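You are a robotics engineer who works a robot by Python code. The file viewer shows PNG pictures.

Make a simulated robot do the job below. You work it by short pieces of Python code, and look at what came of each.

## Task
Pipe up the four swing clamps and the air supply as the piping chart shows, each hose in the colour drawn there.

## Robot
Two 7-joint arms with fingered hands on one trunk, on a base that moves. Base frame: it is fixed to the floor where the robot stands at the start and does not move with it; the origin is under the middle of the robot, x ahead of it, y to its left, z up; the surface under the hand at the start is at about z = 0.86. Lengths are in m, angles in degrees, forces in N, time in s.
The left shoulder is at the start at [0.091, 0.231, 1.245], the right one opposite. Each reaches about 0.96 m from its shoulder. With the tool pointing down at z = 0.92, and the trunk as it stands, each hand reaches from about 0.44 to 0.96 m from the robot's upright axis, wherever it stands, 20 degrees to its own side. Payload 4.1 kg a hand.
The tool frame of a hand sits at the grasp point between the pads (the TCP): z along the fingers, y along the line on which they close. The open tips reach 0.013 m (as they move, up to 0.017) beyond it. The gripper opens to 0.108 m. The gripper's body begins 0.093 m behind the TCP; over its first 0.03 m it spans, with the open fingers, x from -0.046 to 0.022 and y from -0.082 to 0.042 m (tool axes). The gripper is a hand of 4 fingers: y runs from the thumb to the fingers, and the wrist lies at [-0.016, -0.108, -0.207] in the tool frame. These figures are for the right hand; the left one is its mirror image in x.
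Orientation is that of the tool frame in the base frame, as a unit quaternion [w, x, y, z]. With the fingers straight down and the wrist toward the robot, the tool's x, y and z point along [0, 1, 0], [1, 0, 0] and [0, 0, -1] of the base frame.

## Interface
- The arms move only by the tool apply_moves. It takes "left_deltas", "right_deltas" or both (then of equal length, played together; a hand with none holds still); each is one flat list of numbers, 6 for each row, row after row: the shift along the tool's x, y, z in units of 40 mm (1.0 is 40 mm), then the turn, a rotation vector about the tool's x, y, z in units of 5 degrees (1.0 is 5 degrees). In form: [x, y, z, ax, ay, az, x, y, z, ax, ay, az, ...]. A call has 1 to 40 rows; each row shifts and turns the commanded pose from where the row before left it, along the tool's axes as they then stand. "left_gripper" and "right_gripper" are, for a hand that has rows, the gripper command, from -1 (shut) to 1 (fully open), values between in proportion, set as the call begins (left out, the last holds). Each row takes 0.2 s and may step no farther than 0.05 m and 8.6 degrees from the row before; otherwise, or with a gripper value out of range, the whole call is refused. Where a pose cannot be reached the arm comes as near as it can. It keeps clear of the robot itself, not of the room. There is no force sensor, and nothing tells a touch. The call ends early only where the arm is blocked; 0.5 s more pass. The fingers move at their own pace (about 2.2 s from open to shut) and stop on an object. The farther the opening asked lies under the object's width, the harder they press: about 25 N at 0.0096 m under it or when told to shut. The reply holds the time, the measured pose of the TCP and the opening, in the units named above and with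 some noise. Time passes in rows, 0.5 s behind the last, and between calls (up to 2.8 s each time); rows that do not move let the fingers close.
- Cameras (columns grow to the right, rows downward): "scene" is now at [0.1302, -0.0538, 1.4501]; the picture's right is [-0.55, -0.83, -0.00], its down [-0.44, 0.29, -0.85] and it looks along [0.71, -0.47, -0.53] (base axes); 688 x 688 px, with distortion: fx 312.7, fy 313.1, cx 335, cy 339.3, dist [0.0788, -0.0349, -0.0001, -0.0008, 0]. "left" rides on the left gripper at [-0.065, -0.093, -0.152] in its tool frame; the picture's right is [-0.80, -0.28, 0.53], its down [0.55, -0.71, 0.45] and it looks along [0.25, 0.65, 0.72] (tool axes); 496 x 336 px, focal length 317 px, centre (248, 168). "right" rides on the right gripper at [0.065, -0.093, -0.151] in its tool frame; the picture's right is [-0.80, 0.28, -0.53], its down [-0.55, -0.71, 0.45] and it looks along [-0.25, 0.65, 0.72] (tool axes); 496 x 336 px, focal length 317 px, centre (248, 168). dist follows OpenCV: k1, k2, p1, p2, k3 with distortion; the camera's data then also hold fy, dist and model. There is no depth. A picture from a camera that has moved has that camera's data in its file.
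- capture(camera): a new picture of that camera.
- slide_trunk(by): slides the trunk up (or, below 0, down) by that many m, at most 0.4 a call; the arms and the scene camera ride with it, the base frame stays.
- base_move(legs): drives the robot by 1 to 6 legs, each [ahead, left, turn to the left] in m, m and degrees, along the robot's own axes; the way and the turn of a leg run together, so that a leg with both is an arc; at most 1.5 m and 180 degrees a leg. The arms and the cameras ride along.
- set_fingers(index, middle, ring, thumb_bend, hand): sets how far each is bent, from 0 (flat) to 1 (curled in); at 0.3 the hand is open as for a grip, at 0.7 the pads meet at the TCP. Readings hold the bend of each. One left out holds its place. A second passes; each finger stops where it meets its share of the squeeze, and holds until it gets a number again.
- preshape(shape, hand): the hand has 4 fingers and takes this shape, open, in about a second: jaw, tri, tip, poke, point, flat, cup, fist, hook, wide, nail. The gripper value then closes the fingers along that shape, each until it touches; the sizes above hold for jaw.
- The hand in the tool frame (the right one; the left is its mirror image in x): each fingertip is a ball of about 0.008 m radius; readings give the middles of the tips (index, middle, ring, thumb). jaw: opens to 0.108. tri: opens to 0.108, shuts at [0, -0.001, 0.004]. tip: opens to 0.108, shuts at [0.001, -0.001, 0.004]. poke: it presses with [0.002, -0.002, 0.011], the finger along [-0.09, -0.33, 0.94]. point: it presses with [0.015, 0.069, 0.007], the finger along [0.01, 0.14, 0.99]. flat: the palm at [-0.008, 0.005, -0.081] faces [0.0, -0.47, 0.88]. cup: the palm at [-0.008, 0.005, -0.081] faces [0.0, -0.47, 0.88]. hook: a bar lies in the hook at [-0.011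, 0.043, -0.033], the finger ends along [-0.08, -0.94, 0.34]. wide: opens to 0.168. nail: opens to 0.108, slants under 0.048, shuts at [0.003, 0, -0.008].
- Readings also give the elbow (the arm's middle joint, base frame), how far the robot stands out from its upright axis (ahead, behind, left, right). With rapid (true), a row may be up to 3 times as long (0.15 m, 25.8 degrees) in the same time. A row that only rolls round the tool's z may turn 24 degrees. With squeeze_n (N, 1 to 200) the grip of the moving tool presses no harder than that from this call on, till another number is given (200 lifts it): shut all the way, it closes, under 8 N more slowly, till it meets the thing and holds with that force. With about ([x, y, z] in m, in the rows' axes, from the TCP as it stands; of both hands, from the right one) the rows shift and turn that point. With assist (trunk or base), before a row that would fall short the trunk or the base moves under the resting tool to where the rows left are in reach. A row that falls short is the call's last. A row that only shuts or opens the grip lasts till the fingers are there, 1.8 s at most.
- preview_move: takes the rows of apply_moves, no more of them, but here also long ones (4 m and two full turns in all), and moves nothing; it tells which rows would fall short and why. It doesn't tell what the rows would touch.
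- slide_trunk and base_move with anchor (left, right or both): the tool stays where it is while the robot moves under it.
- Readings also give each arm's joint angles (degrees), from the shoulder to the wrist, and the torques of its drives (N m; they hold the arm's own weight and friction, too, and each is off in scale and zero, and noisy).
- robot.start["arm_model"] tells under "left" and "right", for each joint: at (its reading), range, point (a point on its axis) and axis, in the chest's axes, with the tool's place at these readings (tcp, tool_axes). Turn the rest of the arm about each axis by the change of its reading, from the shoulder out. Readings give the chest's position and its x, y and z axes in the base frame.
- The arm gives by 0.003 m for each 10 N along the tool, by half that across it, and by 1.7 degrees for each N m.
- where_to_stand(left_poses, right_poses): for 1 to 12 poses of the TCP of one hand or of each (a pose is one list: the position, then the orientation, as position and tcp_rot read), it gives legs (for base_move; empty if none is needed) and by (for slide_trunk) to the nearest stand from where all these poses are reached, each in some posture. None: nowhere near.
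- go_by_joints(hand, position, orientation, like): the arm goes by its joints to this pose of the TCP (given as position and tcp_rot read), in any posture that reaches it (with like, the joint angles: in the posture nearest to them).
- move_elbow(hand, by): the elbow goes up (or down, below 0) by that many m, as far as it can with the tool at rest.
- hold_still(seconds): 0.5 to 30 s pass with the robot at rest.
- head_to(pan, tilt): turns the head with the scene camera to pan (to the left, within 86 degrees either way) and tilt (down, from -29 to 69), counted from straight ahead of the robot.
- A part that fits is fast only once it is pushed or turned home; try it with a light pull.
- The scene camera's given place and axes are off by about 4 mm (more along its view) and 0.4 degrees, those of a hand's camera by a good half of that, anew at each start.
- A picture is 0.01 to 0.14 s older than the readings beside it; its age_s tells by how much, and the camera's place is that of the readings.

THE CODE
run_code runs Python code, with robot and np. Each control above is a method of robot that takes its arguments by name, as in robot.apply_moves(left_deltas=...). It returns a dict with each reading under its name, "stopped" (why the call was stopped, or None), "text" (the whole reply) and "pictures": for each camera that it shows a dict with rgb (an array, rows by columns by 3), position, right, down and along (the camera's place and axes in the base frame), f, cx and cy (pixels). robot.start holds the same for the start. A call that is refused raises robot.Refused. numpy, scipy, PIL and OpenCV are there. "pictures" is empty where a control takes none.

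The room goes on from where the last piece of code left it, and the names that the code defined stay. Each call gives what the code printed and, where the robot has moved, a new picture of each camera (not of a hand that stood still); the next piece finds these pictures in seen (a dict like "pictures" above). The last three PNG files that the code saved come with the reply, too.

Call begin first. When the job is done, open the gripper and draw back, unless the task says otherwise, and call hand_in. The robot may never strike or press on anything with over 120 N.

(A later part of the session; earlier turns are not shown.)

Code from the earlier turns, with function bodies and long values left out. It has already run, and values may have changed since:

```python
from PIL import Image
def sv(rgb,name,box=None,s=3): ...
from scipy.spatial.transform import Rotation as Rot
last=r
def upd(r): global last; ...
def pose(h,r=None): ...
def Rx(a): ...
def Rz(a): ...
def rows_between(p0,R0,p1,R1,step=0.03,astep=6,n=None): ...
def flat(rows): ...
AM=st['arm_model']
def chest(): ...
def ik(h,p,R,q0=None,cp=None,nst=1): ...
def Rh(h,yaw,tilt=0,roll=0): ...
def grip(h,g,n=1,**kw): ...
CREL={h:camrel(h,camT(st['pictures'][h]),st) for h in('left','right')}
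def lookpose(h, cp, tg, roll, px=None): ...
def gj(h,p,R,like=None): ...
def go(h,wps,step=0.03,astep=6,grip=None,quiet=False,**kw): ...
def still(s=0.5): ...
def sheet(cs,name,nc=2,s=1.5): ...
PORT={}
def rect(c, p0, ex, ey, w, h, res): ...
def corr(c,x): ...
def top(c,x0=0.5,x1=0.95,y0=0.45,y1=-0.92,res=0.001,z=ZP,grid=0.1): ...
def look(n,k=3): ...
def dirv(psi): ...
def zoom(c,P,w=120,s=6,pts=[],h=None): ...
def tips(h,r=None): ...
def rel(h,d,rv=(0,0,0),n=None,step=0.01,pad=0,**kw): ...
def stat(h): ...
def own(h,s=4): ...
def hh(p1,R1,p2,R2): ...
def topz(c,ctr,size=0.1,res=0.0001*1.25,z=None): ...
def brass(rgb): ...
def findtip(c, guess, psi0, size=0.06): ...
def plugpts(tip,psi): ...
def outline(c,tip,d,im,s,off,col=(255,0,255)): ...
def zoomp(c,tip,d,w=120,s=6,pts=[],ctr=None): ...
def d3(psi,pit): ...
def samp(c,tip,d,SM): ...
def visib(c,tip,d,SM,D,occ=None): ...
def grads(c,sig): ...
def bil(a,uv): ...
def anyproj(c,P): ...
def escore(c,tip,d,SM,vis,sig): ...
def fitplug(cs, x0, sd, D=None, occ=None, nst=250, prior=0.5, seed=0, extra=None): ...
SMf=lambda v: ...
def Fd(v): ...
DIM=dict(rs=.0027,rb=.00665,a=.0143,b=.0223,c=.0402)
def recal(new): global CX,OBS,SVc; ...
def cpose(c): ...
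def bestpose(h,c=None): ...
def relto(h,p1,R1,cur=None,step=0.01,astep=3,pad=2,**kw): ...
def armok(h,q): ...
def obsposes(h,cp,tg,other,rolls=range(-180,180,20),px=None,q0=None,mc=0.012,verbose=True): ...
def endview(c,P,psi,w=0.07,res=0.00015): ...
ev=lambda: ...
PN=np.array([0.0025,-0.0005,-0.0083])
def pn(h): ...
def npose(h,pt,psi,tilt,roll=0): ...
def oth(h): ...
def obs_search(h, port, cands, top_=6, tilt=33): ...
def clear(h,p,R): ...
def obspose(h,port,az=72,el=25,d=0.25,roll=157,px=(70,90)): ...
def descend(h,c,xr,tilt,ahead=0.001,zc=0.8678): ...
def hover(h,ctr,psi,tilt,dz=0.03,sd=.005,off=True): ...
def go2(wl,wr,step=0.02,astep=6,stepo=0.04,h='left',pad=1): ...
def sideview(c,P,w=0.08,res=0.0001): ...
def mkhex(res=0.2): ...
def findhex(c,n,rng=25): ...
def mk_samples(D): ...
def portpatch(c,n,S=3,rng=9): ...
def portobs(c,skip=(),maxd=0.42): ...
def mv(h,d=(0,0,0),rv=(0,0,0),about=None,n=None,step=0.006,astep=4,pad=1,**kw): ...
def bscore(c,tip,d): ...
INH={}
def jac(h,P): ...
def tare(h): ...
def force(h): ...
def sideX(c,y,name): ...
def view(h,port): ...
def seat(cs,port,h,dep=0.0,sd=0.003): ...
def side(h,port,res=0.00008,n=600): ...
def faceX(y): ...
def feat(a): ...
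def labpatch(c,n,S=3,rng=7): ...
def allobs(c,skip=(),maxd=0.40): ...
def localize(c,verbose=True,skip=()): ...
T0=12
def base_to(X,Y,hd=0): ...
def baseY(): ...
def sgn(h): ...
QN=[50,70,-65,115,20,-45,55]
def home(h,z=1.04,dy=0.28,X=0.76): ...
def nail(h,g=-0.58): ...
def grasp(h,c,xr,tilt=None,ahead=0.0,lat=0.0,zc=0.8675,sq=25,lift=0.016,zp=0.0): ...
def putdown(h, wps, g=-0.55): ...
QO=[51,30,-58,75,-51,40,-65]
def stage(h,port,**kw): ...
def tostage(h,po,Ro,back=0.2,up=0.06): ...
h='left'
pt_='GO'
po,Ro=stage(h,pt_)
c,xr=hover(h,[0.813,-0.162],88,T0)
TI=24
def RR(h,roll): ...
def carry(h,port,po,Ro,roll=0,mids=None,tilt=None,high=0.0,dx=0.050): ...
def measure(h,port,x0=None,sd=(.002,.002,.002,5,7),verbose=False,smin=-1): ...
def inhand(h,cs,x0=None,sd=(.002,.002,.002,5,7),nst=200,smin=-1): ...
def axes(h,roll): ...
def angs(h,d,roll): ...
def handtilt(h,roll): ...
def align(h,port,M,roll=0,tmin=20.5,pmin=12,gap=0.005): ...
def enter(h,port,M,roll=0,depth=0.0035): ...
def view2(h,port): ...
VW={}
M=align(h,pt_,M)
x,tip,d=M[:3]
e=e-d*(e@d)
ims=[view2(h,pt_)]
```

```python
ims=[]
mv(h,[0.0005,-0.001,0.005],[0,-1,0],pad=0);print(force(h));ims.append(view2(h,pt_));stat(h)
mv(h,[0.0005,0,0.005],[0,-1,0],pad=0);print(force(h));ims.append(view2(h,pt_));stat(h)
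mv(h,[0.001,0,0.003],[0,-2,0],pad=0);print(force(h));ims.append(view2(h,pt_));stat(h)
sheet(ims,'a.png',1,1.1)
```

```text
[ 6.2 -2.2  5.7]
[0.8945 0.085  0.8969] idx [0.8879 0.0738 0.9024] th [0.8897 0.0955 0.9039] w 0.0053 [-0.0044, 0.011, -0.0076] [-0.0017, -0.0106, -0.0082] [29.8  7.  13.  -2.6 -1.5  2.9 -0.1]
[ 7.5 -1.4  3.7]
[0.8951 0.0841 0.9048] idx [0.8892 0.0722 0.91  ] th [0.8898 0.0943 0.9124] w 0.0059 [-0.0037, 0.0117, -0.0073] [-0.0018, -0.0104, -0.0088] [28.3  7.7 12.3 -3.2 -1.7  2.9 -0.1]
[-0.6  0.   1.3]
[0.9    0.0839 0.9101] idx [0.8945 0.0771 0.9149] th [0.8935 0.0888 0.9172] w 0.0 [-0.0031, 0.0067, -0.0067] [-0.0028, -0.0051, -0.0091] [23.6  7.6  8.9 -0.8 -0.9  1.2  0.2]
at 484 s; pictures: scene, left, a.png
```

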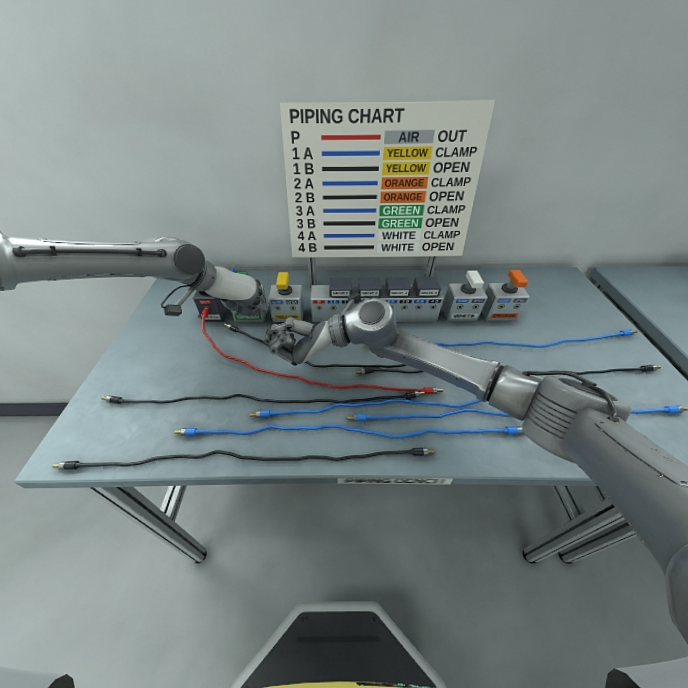

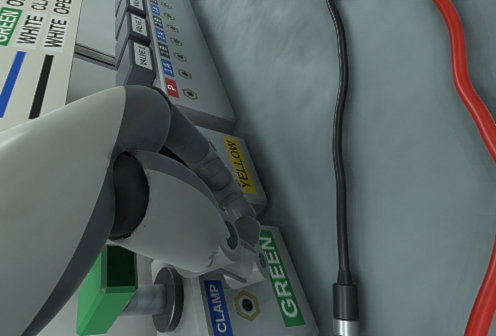

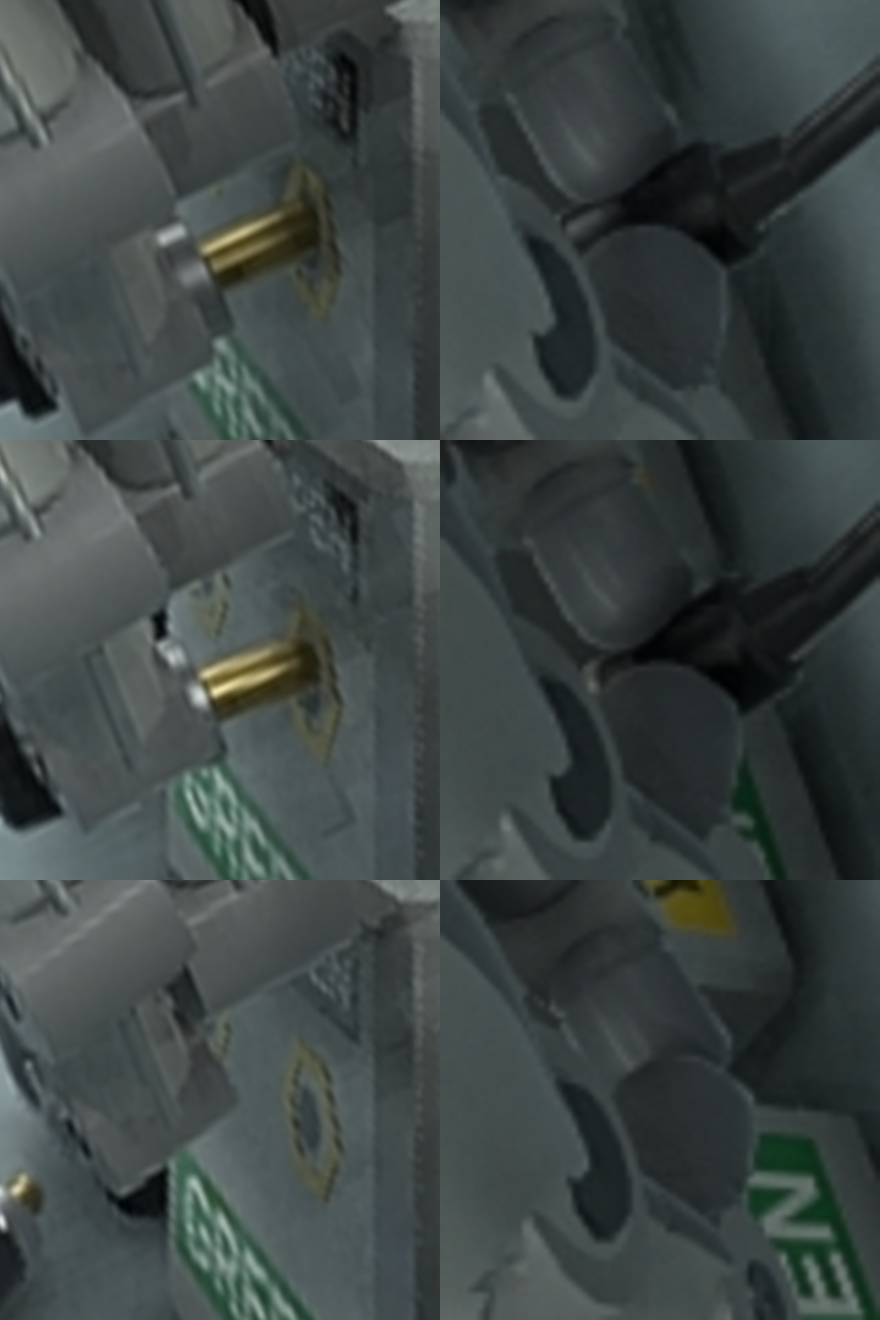

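```python
mv(h,[-0.04,0,0.01],step=0.01)
go('right',[(po+[-0.01,-0.25,0.1],Ro)],step=0.04)
nail('left');go('left',[([0.80,0.12,1.0],Rh('left',60,25))]);home('left');still()
S=look('scene');Image.fromarray(top(S)).save('b.png')
sv(look('left')['rgb'],'a.png',None,2)
```

```text
right p [ 0.7646 -0.2225  1.0743] x [ 0.971 -0.086 -0.223] y [-0.182  0.34  -0.923] z [0.156 0.936 0.314] w 0.0001 q [40.8, 55.3, -44.3, 91.2, -43.9, 54.9, -65.1] elb [ 0.461 -0.639  1.075]
left w 0.0234 [-0.0021, 0.0201, -0.0063] [0.0005, -0.0191, -0.0094] [0.7, 0.93, 0.95, 0.3]
left p [0.7997 0.12   1.0006] x [0.784 0.497 0.371] y [ 0.45  -0.868  0.211] z [ 0.427  0.002 -0.904] w 0.0233 q [122.6, 62.0, -147.2, 120.5, 140.3, 18.9, -50.5] elb [0.495 0.311 1.449]
left p [0.7605 0.155  1.0398] x [0.408 0.907 0.103] y [ 0.877 -0.421  0.232] z [ 0.254 -0.005 -0.967] w 0.0233 q [50.4, 84.1, -59.8, 132.5, 38.2, -46.5, 55.4] elb [0.384 0.467 1.237]
at 496 s; pictures: scene, right, left, b.png, a.png
```

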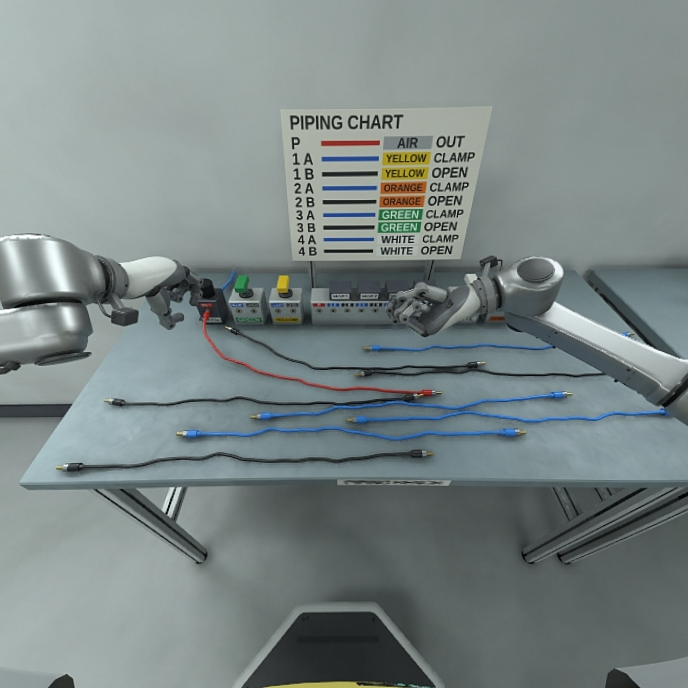

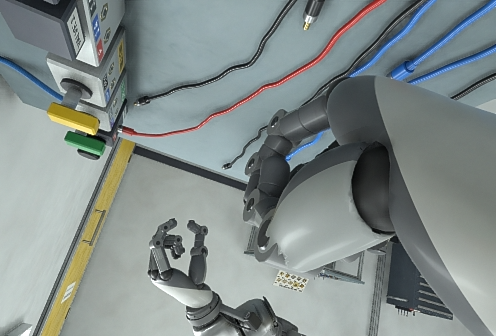

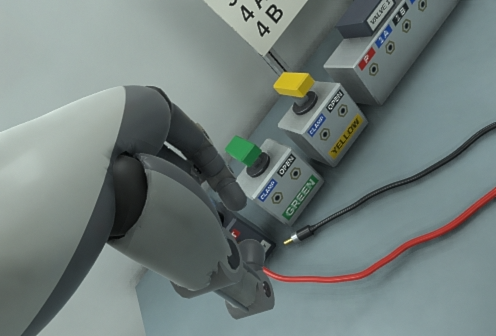

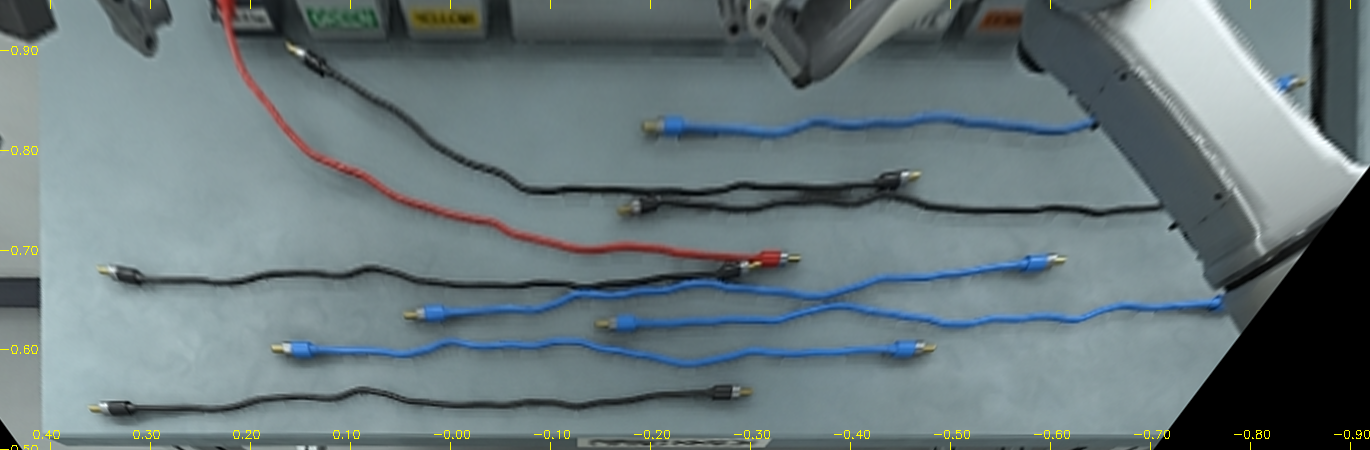

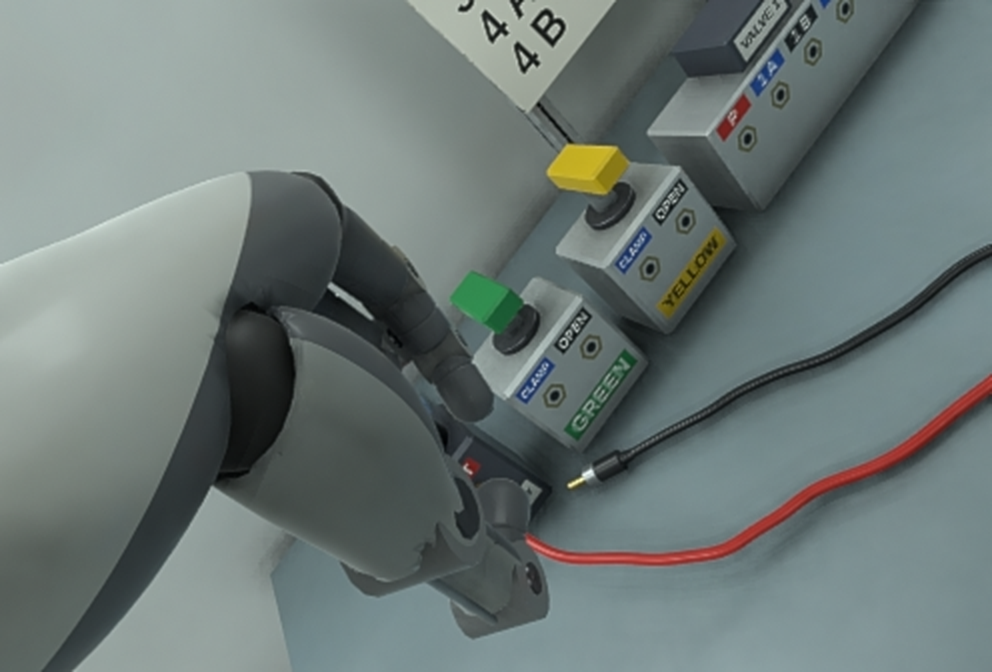

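```python
import time
c=look('scene');sv(c['rgb'],'a.png',s=1.6);Image.fromarray(top(c)).save('b.png')
print(QN,QO,T0,TI,CREL)
print(last['text'])
```

```text
[50, 70, -65, 115, 20, -45, 55] [51, 30, -58, 75, -51, 40, -65] 12 24 {'left': (array([-0.0669, -0.0962, -0.1543]), array([[-0.7973,  0.5513,  0.2457],
       [-0.2877, -0.7051,  0.6482],
       [ 0.5306,  0.4461,  0.7208]])), 'right': (array([ 0.0643, -0.0952, -0.1492]), array([[-0.7989, -0.5462, -0.2519],
       [ 0.2788, -0.7073,  0.6496],
       [-0.533 ,  0.4487,  0.7174]]))}
t: 496.1
left_position: [0.7654, -0.1268, 1.0398]
left_tcp_rot: [0.088, 0.919, 0.372, 0.093]
left_grip_width: 0.0233
left_shape: nail
left_bend: [0.7, 0.93, 0.95, 0.3]
left_fingertips: [[-0.0021, 0.0201, -0.0063], [0.0084, -0.0043, -0.0513], [0.0274, -0.0084, -0.0591], [0.0005, -0.0191, -0.0094]]
left_joint angles: [50.5, 84.1, -59.9, 132.5, 38.2, -46.5, 55.4]
left_joint torques: [13.37, 10.38, 8.75, 0.66, -1.53, 0.91, 0.18]
left_elbow: [0.5254, 0.2995, 1.2375]
right_position: [0.6361, -0.4792, 1.0738]
right_tcp_rot: [0.803, -0.541, 0.219, -0.118]
right_grip_width: 0.0001
right_shape: fist
right_bend: [0.75, 1.0, 1.0, 1.0]
right_fingertips: [[0.0086, 0.0116, -0.0182], [-0.011, -0.0077, -0.0613], [-0.0264, -0.0101, -0.0678], [0.0087, 0.0203, -0.0318]]
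right_joint angles: [40.5, 55.3, -45.1, 91.0, -43.0, 54.4, -66.4]
right_joint torques: [18.06, 11.5, 8.54, 2.35, 1.36, -0.45, -0.23]
right_elbow: [0.2019, -0.7625, 1.0781]
trunk travel left (down, up): [-0.73, 0.21]
robot x, y, heading: [0.0987, -0.1723, -20.4]
stands out: [0.688, 0.289, 0.666, 0.594]
chest position: [0.1006, -0.1735, 1.2238]
chest axes: [[0.9347, -0.3555, -0.0037], [0.3555, 0.9347, -0.0003], [0.0036, -0.0011, 1.0]]
head pan, tilt: [0.0, 45.1]
at 496 s; pictures: a.png, b.png
```

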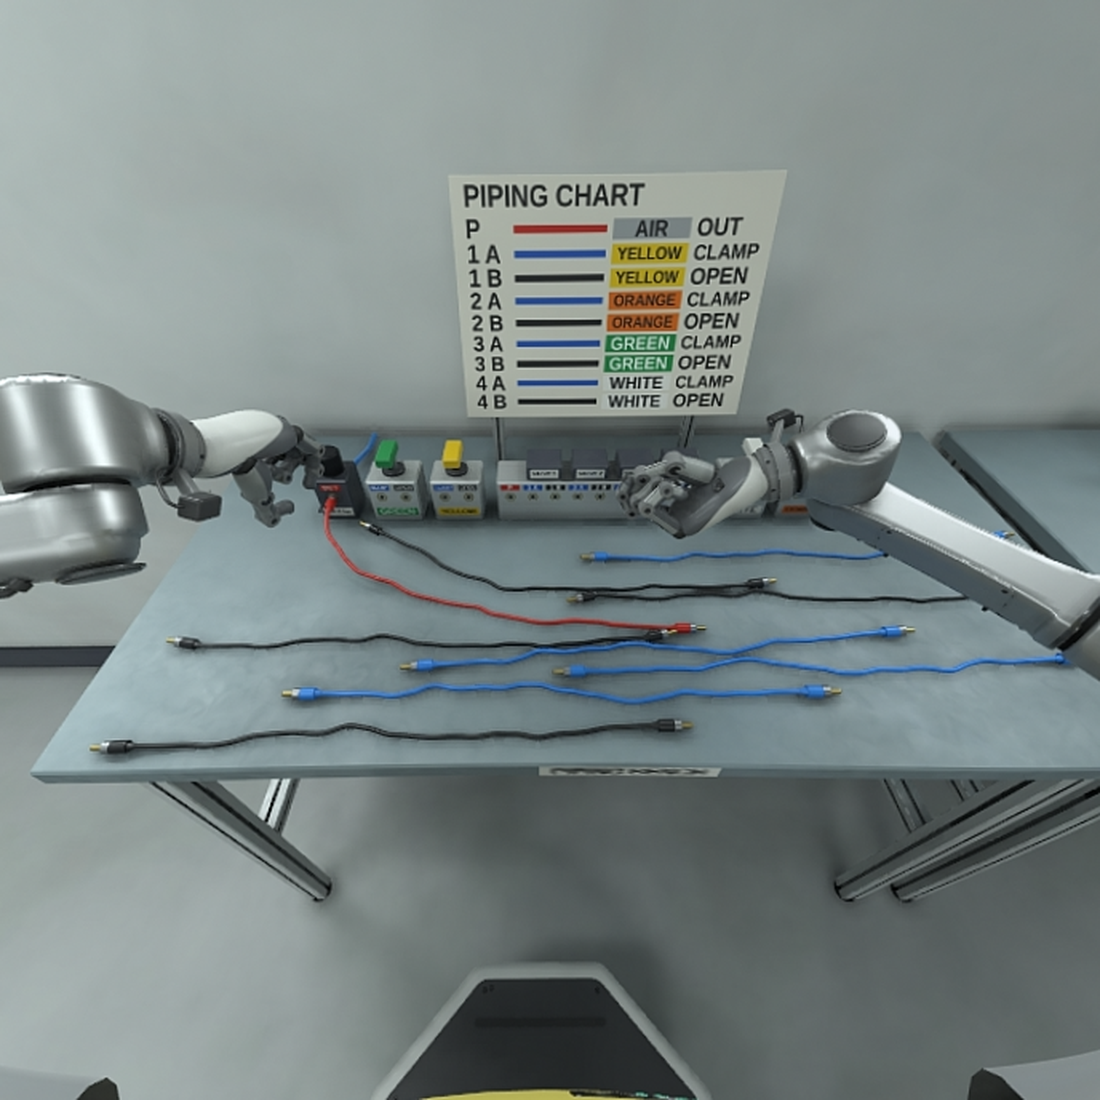

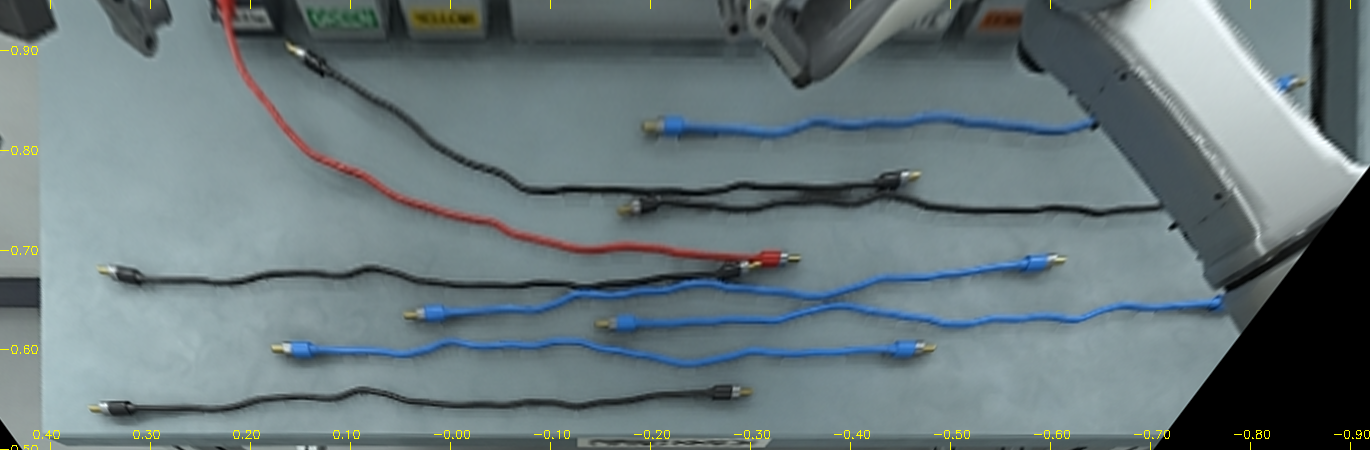

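```python
T0=3
print(PN,sgn('left'))
c,xr=hover('left',[0.601,0.152],90,3)
stat('left')
```

```text
[ 0.0025 -0.0005 -0.0083] 1
left p [0.6688 0.1601 1.0404] x [0.203 0.977 0.065] y [ 0.97  -0.21   0.119] z [ 0.13   0.038 -0.991] w 0.0233 q [119.6, 89.4, -146.1, 144.2, 18.1, -43.6, 98.1] elb [0.37  0.434 1.404]
!! off by 0.1703 14.0 ['left hand out of reach, approached as far as the arm can: row 5 (row 5: joint 3, 4 at its end (1 is at the shoulder); short by 0.024 m and 4.0 degrees)', "left joints allow a turn about the tool's z of: [30.0, 0.0]"]
[ 0.601  0.152  0.868 90.     0.   ] [np.float64(0.0)]
[0.6686 0.1598 1.0406] idx [0.6868 0.1533 1.0491] th [0.6489 0.1639 1.0477] w 0.0233 [-0.0021, 0.0201, -0.0063] [0.0005, -0.0191, -0.0094] [10.2 -5.3  6.6  0.1 -1.2  0.2  0.2]
at 500 s; pictures: scene, left, a.png
```

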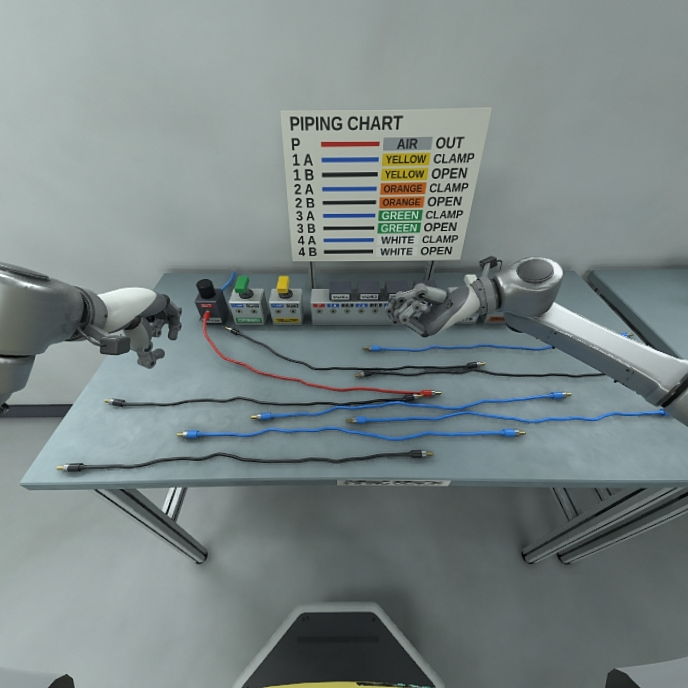

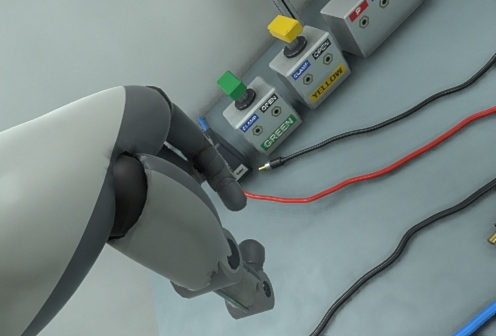

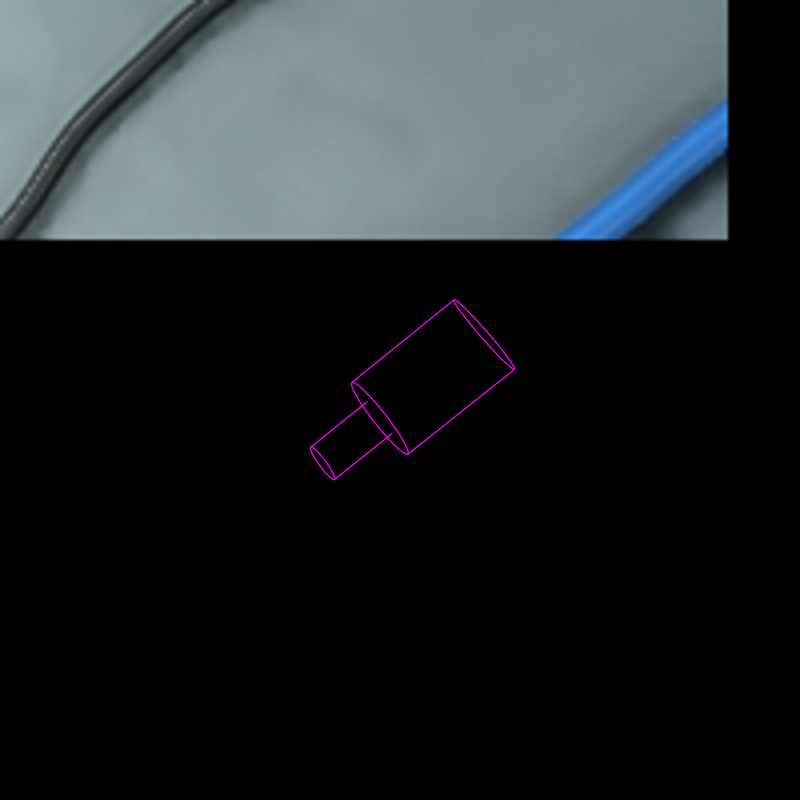

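```python
h='left'
for z in (0.868,0.9,0.95,1.0):
    p,R=npose(h,[0.675,0.325,z],92,3);print(z,ik(h,p,R,q0=QN))
p,R=npose(h,[0.685,0.33,0.97],92,3)
gj(h,p,R,like=ik(h,p,R,q0=QN)[1])
c,xr=hover('left',[0.675,0.325],85,3)
stat('left')
```

```text
0.868 (np.float64(0.0), array([ 25.,  89., -62., 123.,  24., -43.,  76.]), np.float64(21.0), array([0.31, 0.49, 1.21]))
0.9 (np.float64(0.0), array([ 26.,  92., -59., 126.,  29., -44.,  74.]), np.float64(18.0), array([0.3 , 0.49, 1.23]))
0.95 (np.float64(0.0), array([ 23.,  96., -48., 130.,  38., -47.,  69.]), np.float64(14.0), array([0.29, 0.49, 1.25]))
1.0 (np.float64(0.0), array([ 19.,  99., -37., 132.,  48., -51.,  64.]), np.float64(12.0), array([0.28, 0.49, 1.28]))
left p [0.6851 0.3333 0.9617] x [-0.034  0.998  0.047] y [ 0.999  0.034 -0.001] z [-0.002  0.047 -0.999] w 0.0233 q [24.8, 98.2, -47.1, 129.1, 44.0, -46.4, 65.6] elb [0.286 0.489 1.269]
left p [0.666  0.3403 0.89  ] x [0.086 0.995 0.054] y [ 0.996 -0.086 -0.004] z [ 0.001  0.054 -0.999] w 0.0233 q [16.0, 94.9, -49.4, 125.0, 32.7, -36.7, 63.7] elb [0.276 0.494 1.239]
[ 0.6777  0.3233  0.868  79.927   0.    ] [np.float64(0.39)]
[0.6662 0.3402 0.8903] idx [0.686  0.3361 0.8964] th [0.6472 0.3419 0.8998] w 0.0233 [-0.0021, 0.0201, -0.0063] [0.0005, -0.0191, -0.0094] [ 7.9 17.8  8.   1.2 -1.3  0.7  0.2]
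at 505 s; pictures: scene, left, a.png
```

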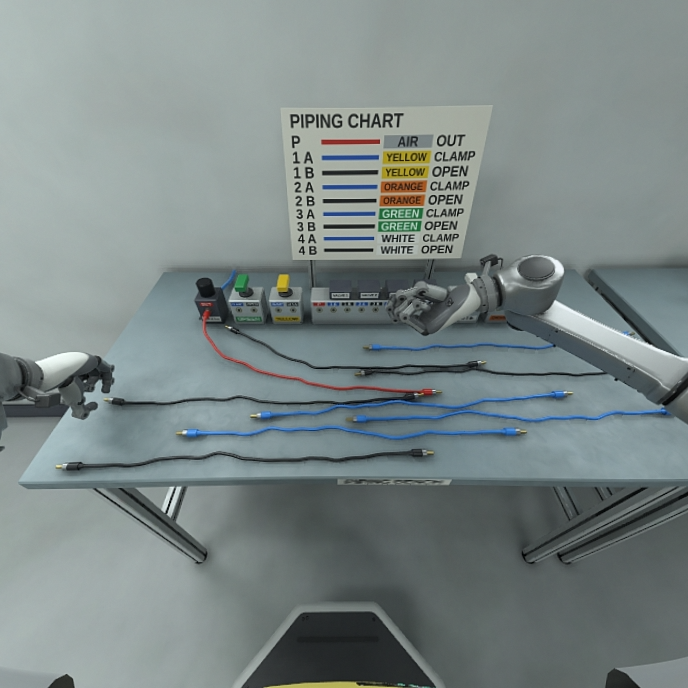

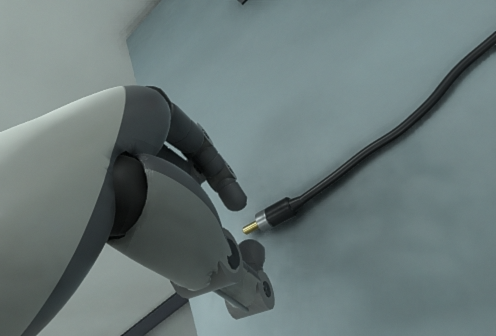

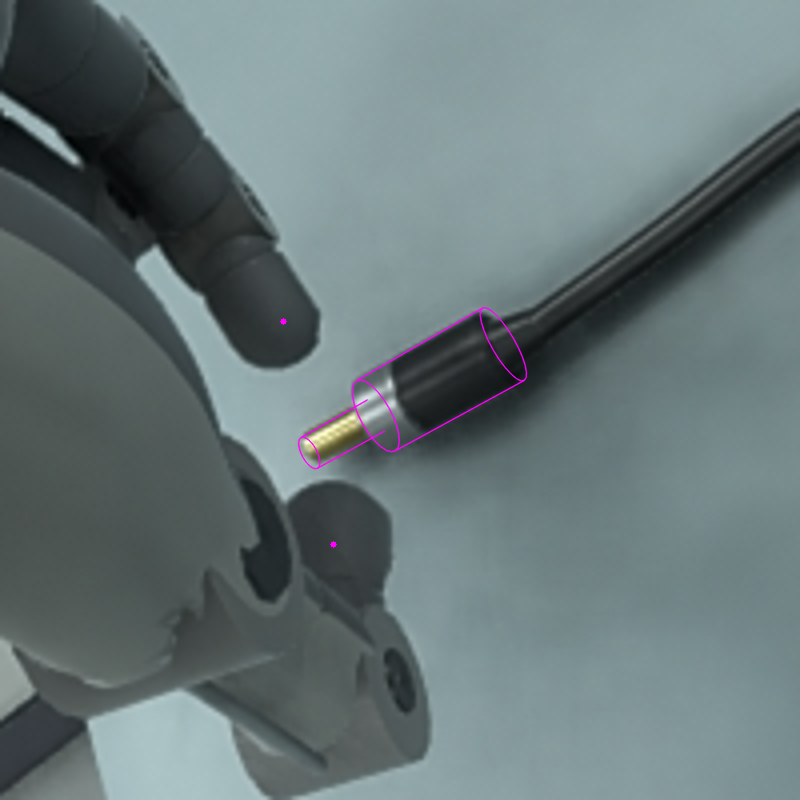

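```python
def grasp(h,c,xr,tilt=None,ahead=-0.014,lat=0.0,zc=0.8675,sq=25,lift=0.016,zp=0.0,Fz=6,refit=True,roll=0):
    tilt=T0 if tilt is None else tilt
    psi=xr[3];side_=Rz(psi)@np.array([0,-sgn(h),0])  # toward index
    off=dirv(psi)*ahead+side_*lat
    pt=xr[:3]+off
    p,R=npose(h,[pt[0],pt[1],0.885+zp],psi,tilt,roll);pc,Rc=cpose(c)
    relto(h,p,R,(pc,Rc),step=0.01,pad=1)
    c=look(h,2);SM=mk_samples(DIM);x2=xr
    if refit:
        x2,tip,d,q=fitplug([c],xr,[.0015,.0015,0,1.5,0],nst=60,occ=lambda P,c:SM[:,0]<0.018);print('refit',((x2-xr)[:3]*1000).round(1),q)
    ims=[own(h,3)];tare(h)
    pc,Rc=cpose(c);pb,Rb=bestpose(h,c);pc[2]=pb[2]
    pt=(x2[:3]+xr[:3])/2+off
    p,R=npose(h,[pt[0],pt[1],zc+zp],psi,tilt,roll);relto(h,p,R,(pc,Rb),step=0.005);F=force(h);print('F',F,sum(tips(h))/2)
    for i in range(3):
        if F[2]<-Fz: break
        rel(h,[0,0,-0.0013],pad=2);F=force(h);print('F',F,sum(tips(h))/2)
    ims.append(own(h,3))
    grip(h,-1,5,squeeze_n=5);ims.append(own(h,3))
    upd(robot.apply_moves(**{h+'_deltas':[0.]*6,h+'_gripper':-1},squeeze_n=sq));stat(h)
    if lift: rel(h,[0,0,lift],step=0.008);stat(h)
    ims.append(own(h,3));INH.pop(h,None)
    return ims
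ims=grasp(h,c,xr,tilt=3,lift=0.03)
sheet(ims,'a.png',4,1)
```

```text
refit [-0.5 -3.4  0. ] [np.float64(0.22)]
F [ 0.8 -0.7 -4.1] [0.6754 0.3112 0.8697]
F [-0.9 -0.7 -5.4] [0.6748 0.31   0.8692]
F [-1.4  0.2 -6.5] [0.6766 0.3118 0.8689]
left w 0.0002 [-0.0034, 0.0086, -0.0078] [-0.0024, -0.0078, -0.0081] [0.73, 0.95, 0.97, 0.26]
[0.6753 0.3125 0.8598] idx [0.6798 0.3076 0.8694] th [0.6685 0.3106 0.8698] w 0.0002 [-0.0035, 0.0054, -0.0098] [-0.0025, -0.0063, -0.0102] [ 5.6 15.4  6.2  1.7 -0.9  0.7  0.2]
[0.6758 0.3124 0.887 ] idx [0.6807 0.3081 0.8945] th [0.6679 0.3111 0.8951] w 0.0002 [-0.003, 0.0056, -0.0077] [-0.0023, -0.0075, -0.0083] [ 8.7 17.2  8.2  1.3 -1.3  0.8  0.1]
at 514 s; pictures: scene, left, a.png
```

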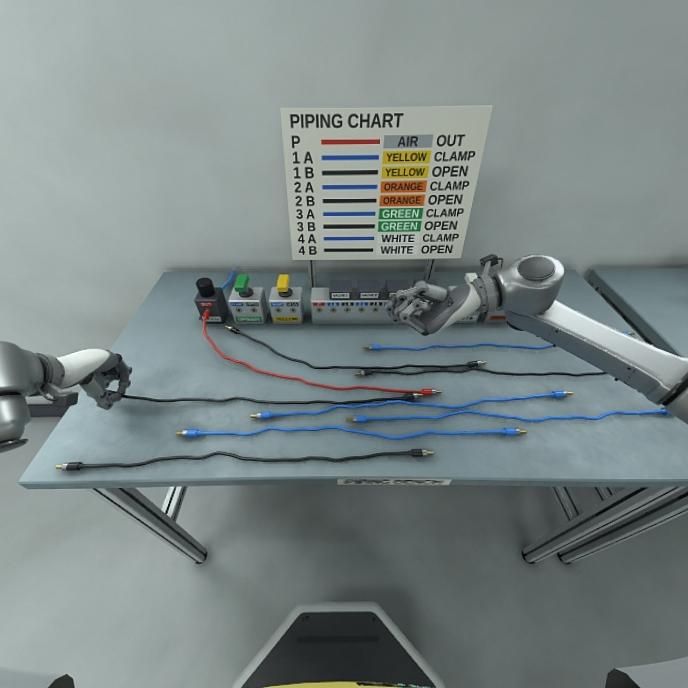

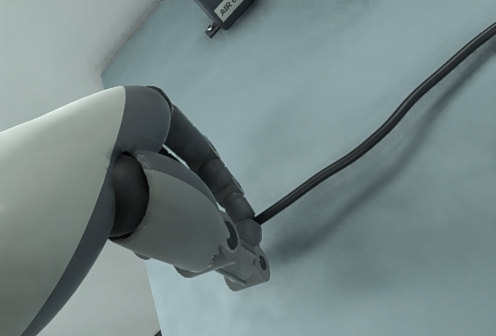

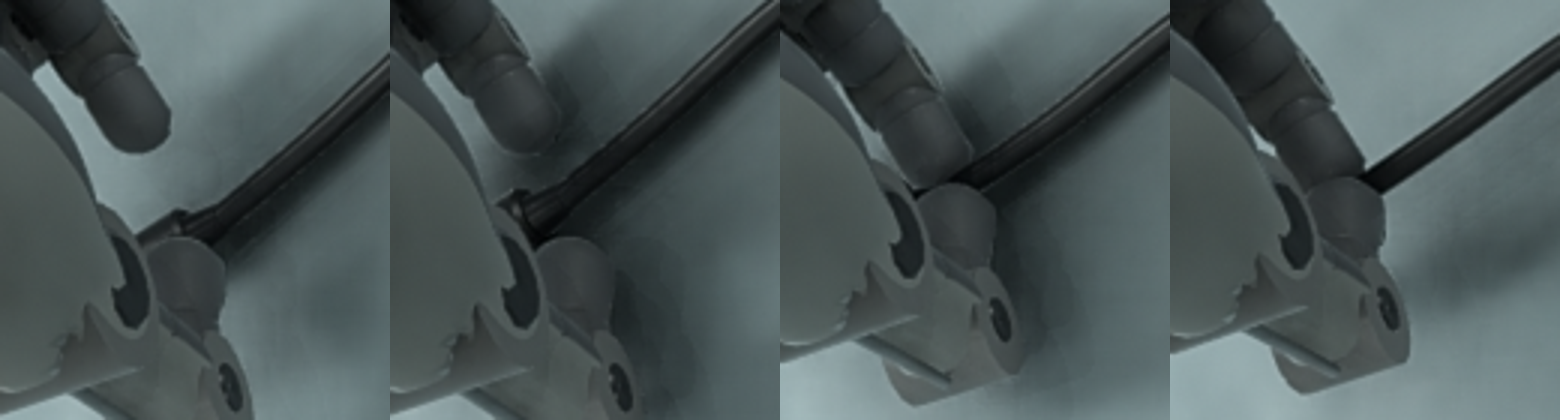

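```python
tg=np.array([0.77,0.26,0.915])
def obsat(h,tg,az=80,el=20,d=0.25,roll=157,px=(70,90)):
    o=oth(h);sg=-1 if h=='left' else 1
    cp=tg+d*np.array([-np.cos(np.radians(el))*np.cos(np.radians(az)),sg*np.cos(np.radians(el))*np.sin(np.radians(az)),np.sin(np.radians(el))])
    return lookpose(o,cp,tg,roll if o=='right' else -roll,px if o=='right' else (496-px[0],px[1]))
po,Ro=obsat('left',tg+[0.02,0,0],az=80,el=20,d=0.27)
k=ik('right',po,Ro,q0=QO);print(po,clear('right',po,Ro),k,armok('right',k[1]))
p,R=npose('left',tg,0,10);print(ik('left',p,R),hh(p,R,po,Ro))
```

```text
[0.6654 0.1783 0.9816] [0.031 0.129 0.215] (np.float64(0.0), array([ 58.,  15., -75.,  77., -51.,  24., -61.]), np.float64(38.0), array([ 0.57, -0.37,  1.03])) 0.088
(np.float64(0.0), array([ 47.,  73., -50.,  93., 114., -62., -74.]), np.float64(50.0), array([0.43, 0.45, 1.18])) 0.076
at 514 s; pictures: none, as the robot has not moved
```

```python
go('left',[npose('left',[0.73,0.30,0.905],45,6),(p,R)],step=0.025)
stat('left')
go('right',[(po+[0,-0.1,0.05],Ro),(po,Ro)],step=0.04)
still()
B=look('right');a,b=tips('left')
sheet([zoom(B,(a+b)/2+[0.01,0,0],120,5,[a,b]),np.pad(own('left',4),((0,40),(0,80),(0,0)))],'a.png',2,1);stat('left')
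```

```text
left p [0.7735 0.2582 0.9076] x [0.985 0.001 0.17 ] y [ 0.002 -1.    -0.001] z [ 0.17   0.001 -0.985] w 0.0002 q [49.2, 74.1, -53.6, 93.3, 116.3, -60.2, -75.4] elb [0.424 0.447 1.191]
[0.7735 0.2582 0.9076] idx [0.7698 0.2525 0.9135] th [0.7704 0.2641 0.9137] w 0.0002 [-0.0026, 0.0057, -0.0064] [-0.002, -0.0059, -0.0065] [16.4 14.   9.5  0.8 -0.4  0.7  0.2]
right p [0.6636 0.1795 0.9825] x [ 0.973  0.056 -0.224] y [-0.23   0.311 -0.922] z [0.018 0.949 0.316] w 0.0001 q [54.8, 12.9, -68.4, 77.0, -62.9, 29.3, -53.7] elb [ 0.555 -0.37   1.007]
[0.7735 0.2603 0.906 ] idx [0.7699 0.2541 0.9112] th [0.7704 0.2662 0.9121] w 0.0002 [-0.0027, 0.0062, -0.0057] [-0.002, -0.0059, -0.0065] [16.8 14.3  9.2  0.4 -0.6  0.7  0.1]
at 521 s; pictures: scene, right, left, a.png
```

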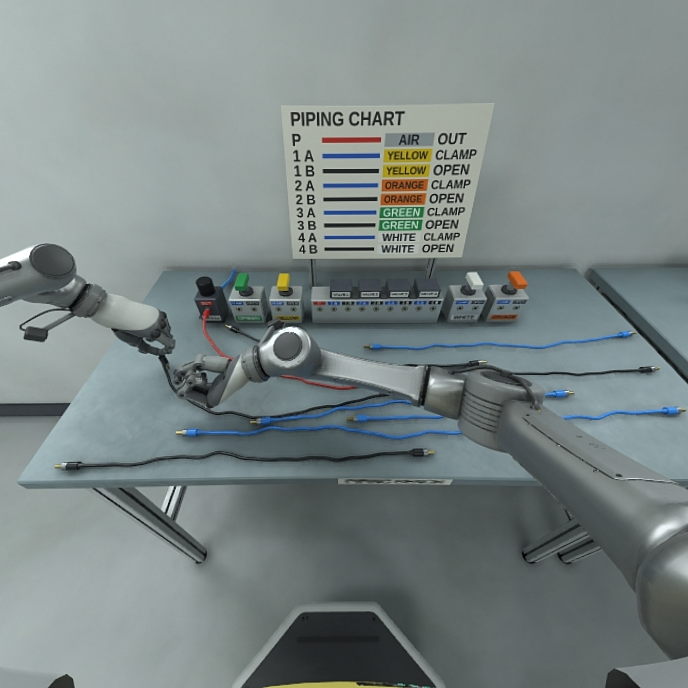

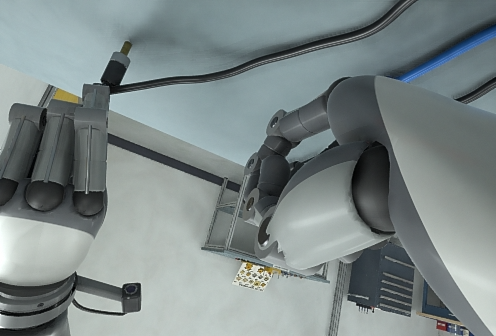

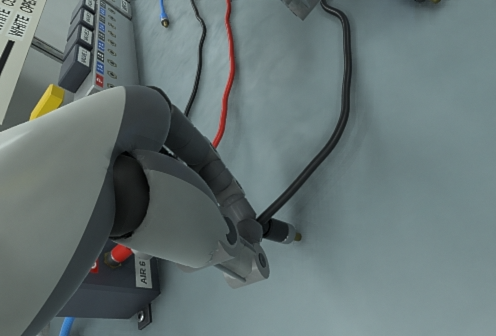

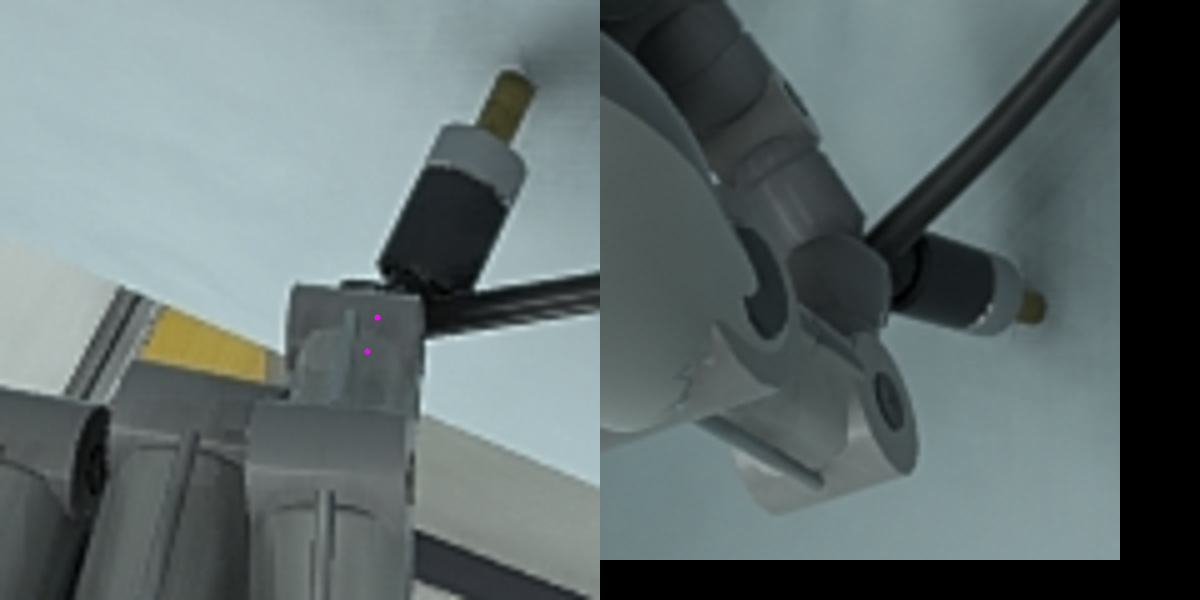

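```python
def obsim(h,w=120,s=4):
    B=look(oth(h),2);a,b=tips(h);return rect(B,(a+b)/2+[0.0,0,-0.01],[1,0,0],[0,0,-1],480,480,0.00025)
ims=[obsim('left')]
grip('left',-1,3,squeeze_n=3);ims.append(obsim('left'))
rel('left',[-0.025,0,-0.012],step=0.008,pad=1);ims.append(obsim('left'));stat('left')
sheet(ims,'a.png',3,1)
```

```text
left w 0.0002 [-0.0032, 0.0044, -0.0068] [-0.0025, -0.0051, -0.0084] [0.74, 0.96, 0.98, 0.28]
[0.7496 0.26   0.8944] idx [0.7453 0.2556 0.9006] th [0.7456 0.2651 0.9022] w 0.0002 [-0.0032, 0.0044, -0.0068] [-0.0025, -0.0051, -0.0084] [15.4 14.4  9.5  1.  -0.4  0.7  0.1]
at 526 s; pictures: scene, left, a.png
```

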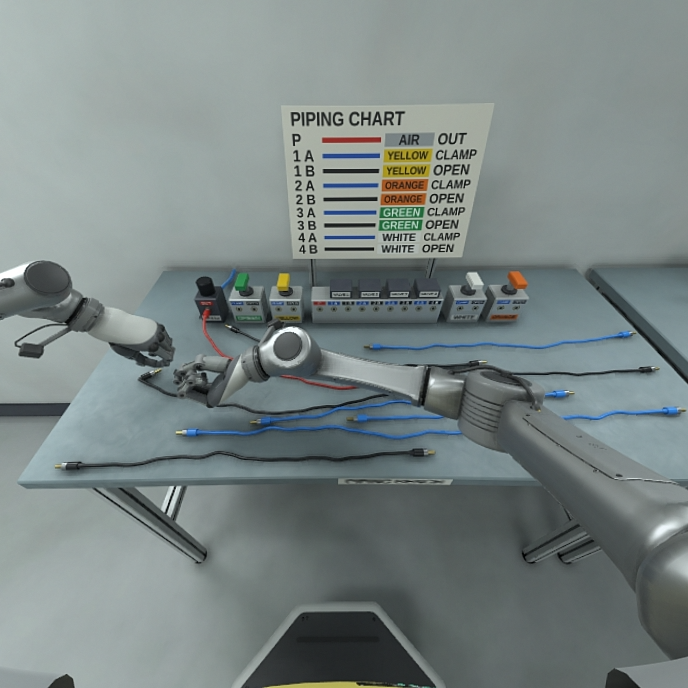

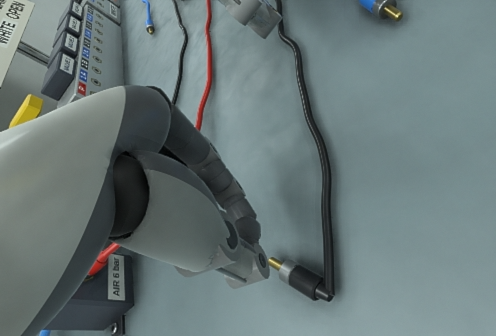

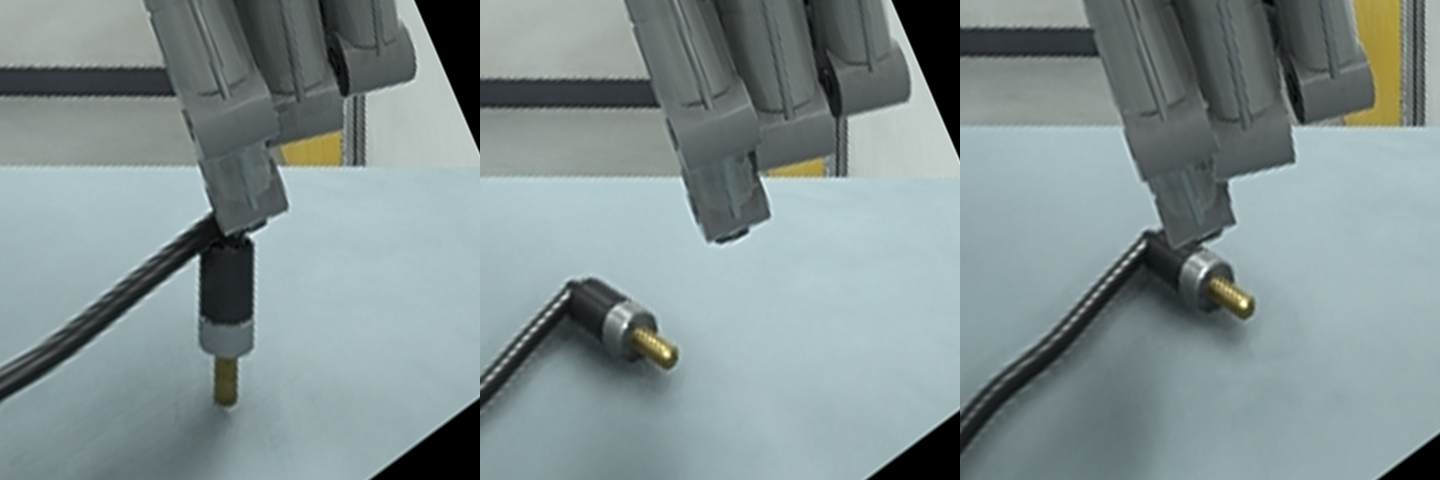

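```python
grip('left',-0.58,1,squeeze_n=5);rel('left',[0,0,0.06],step=0.02)
print(AM['right']['range']); print(chest())
def aposeR(h,psi,tilt,roll=0): return Rz(psi)@Rh(h,-90,tilt,roll)
def apose(h,pt,psi,tilt,roll=0):
    R=aposeR(h,psi,tilt,roll);return np.array(pt,float)-R@pn(h),R
for cz in (1.224,1.32,1.42):
  for roll in (0,15,30,45):
    out=[]
    for dy in (0.1,0.0,-0.1,-0.2,-0.3,-0.4):
        p,R=apose('right',[0.9,dy,0.911],0,5,roll)
        k=ik('right',p,R,q0=QO,cp=[0.15,0,cz],nst=3);out.append('%4.0f/%3.0f'%(k[0],k[2]))
    print(cz,roll,out)
```

```text
left w 0.0221 [-0.0022, 0.0192, -0.0078] [-0.0001, -0.0189, -0.0091] [0.7, 0.93, 0.95, 0.29]
[[-66.0, 170.0], [-23.0, 147.0], [-147.0, 147.0], [2.0, 144.0], [-164.0, 164.0], [-115.0, 115.0], [-172.0, 172.0]]
(array([ 0.1557, -0.1249,  1.2181]), array([[ 1.    , -0.0012,  0.0038],
       [ 0.0012,  1.    ,  0.002 ],
       [-0.0039, -0.002 ,  1.    ]]))
1.224 0 ['  31/  8', '   0/ 18', '   0/ 23', '   0/ 26', '   0/ 29', '   0/ 36']
1.224 15 ['  17/  1', '   0/ 23', '   0/ 32', '   0/ 35', '   0/ 38', '   0/ 40']
1.224 30 ['   0/  5', '   0/ 36', '   0/ 40', '   0/ 42', '   0/ 43', '   0/ 43']
1.224 45 ['   0/ 27', '   0/ 43', '   0/ 47', '   0/ 47', '   0/ 45', '   0/ 35']
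1.32 0 ['  47/  7', '  14/ 13', '   0/ 13', '   0/ 33', '   0/ 37', '   0/ 39']
1.32 15 ['  32/  1', '   2/  1', '   0/ 30', '   0/ 40', '   0/ 42', '   0/ 38']
1.32 30 ['  12/  1', '   0/ 24', '   0/ 38', '   0/ 43', '   0/ 41', '   0/ 33']
1.32 45 ['   0/  6', '   0/ 32', '   0/ 40', '   0/ 42', '   0/ 36', '   0/ 21']
1.42 0 ['  71/  6', '  38/ 12', '  13/ 18', '   0/ 27', '   0/ 21', '   0/ 21']
1.42 15 ['  56/  1', '  26/  1', '   4/  1', '   0/ 18', '   0/ 22', '   0/ 15']
1.42 30 ['  37/  1', '  11/  1', '   0/ 15', '   0/ 24', '   0/ 22', '   0/  5']
1.42 45 ['  24/  1', '   2/  1', '   0/ 19', '   0/ 21', '   0/ 12', '  12/  1']
at 530 s; pictures: scene, left
```

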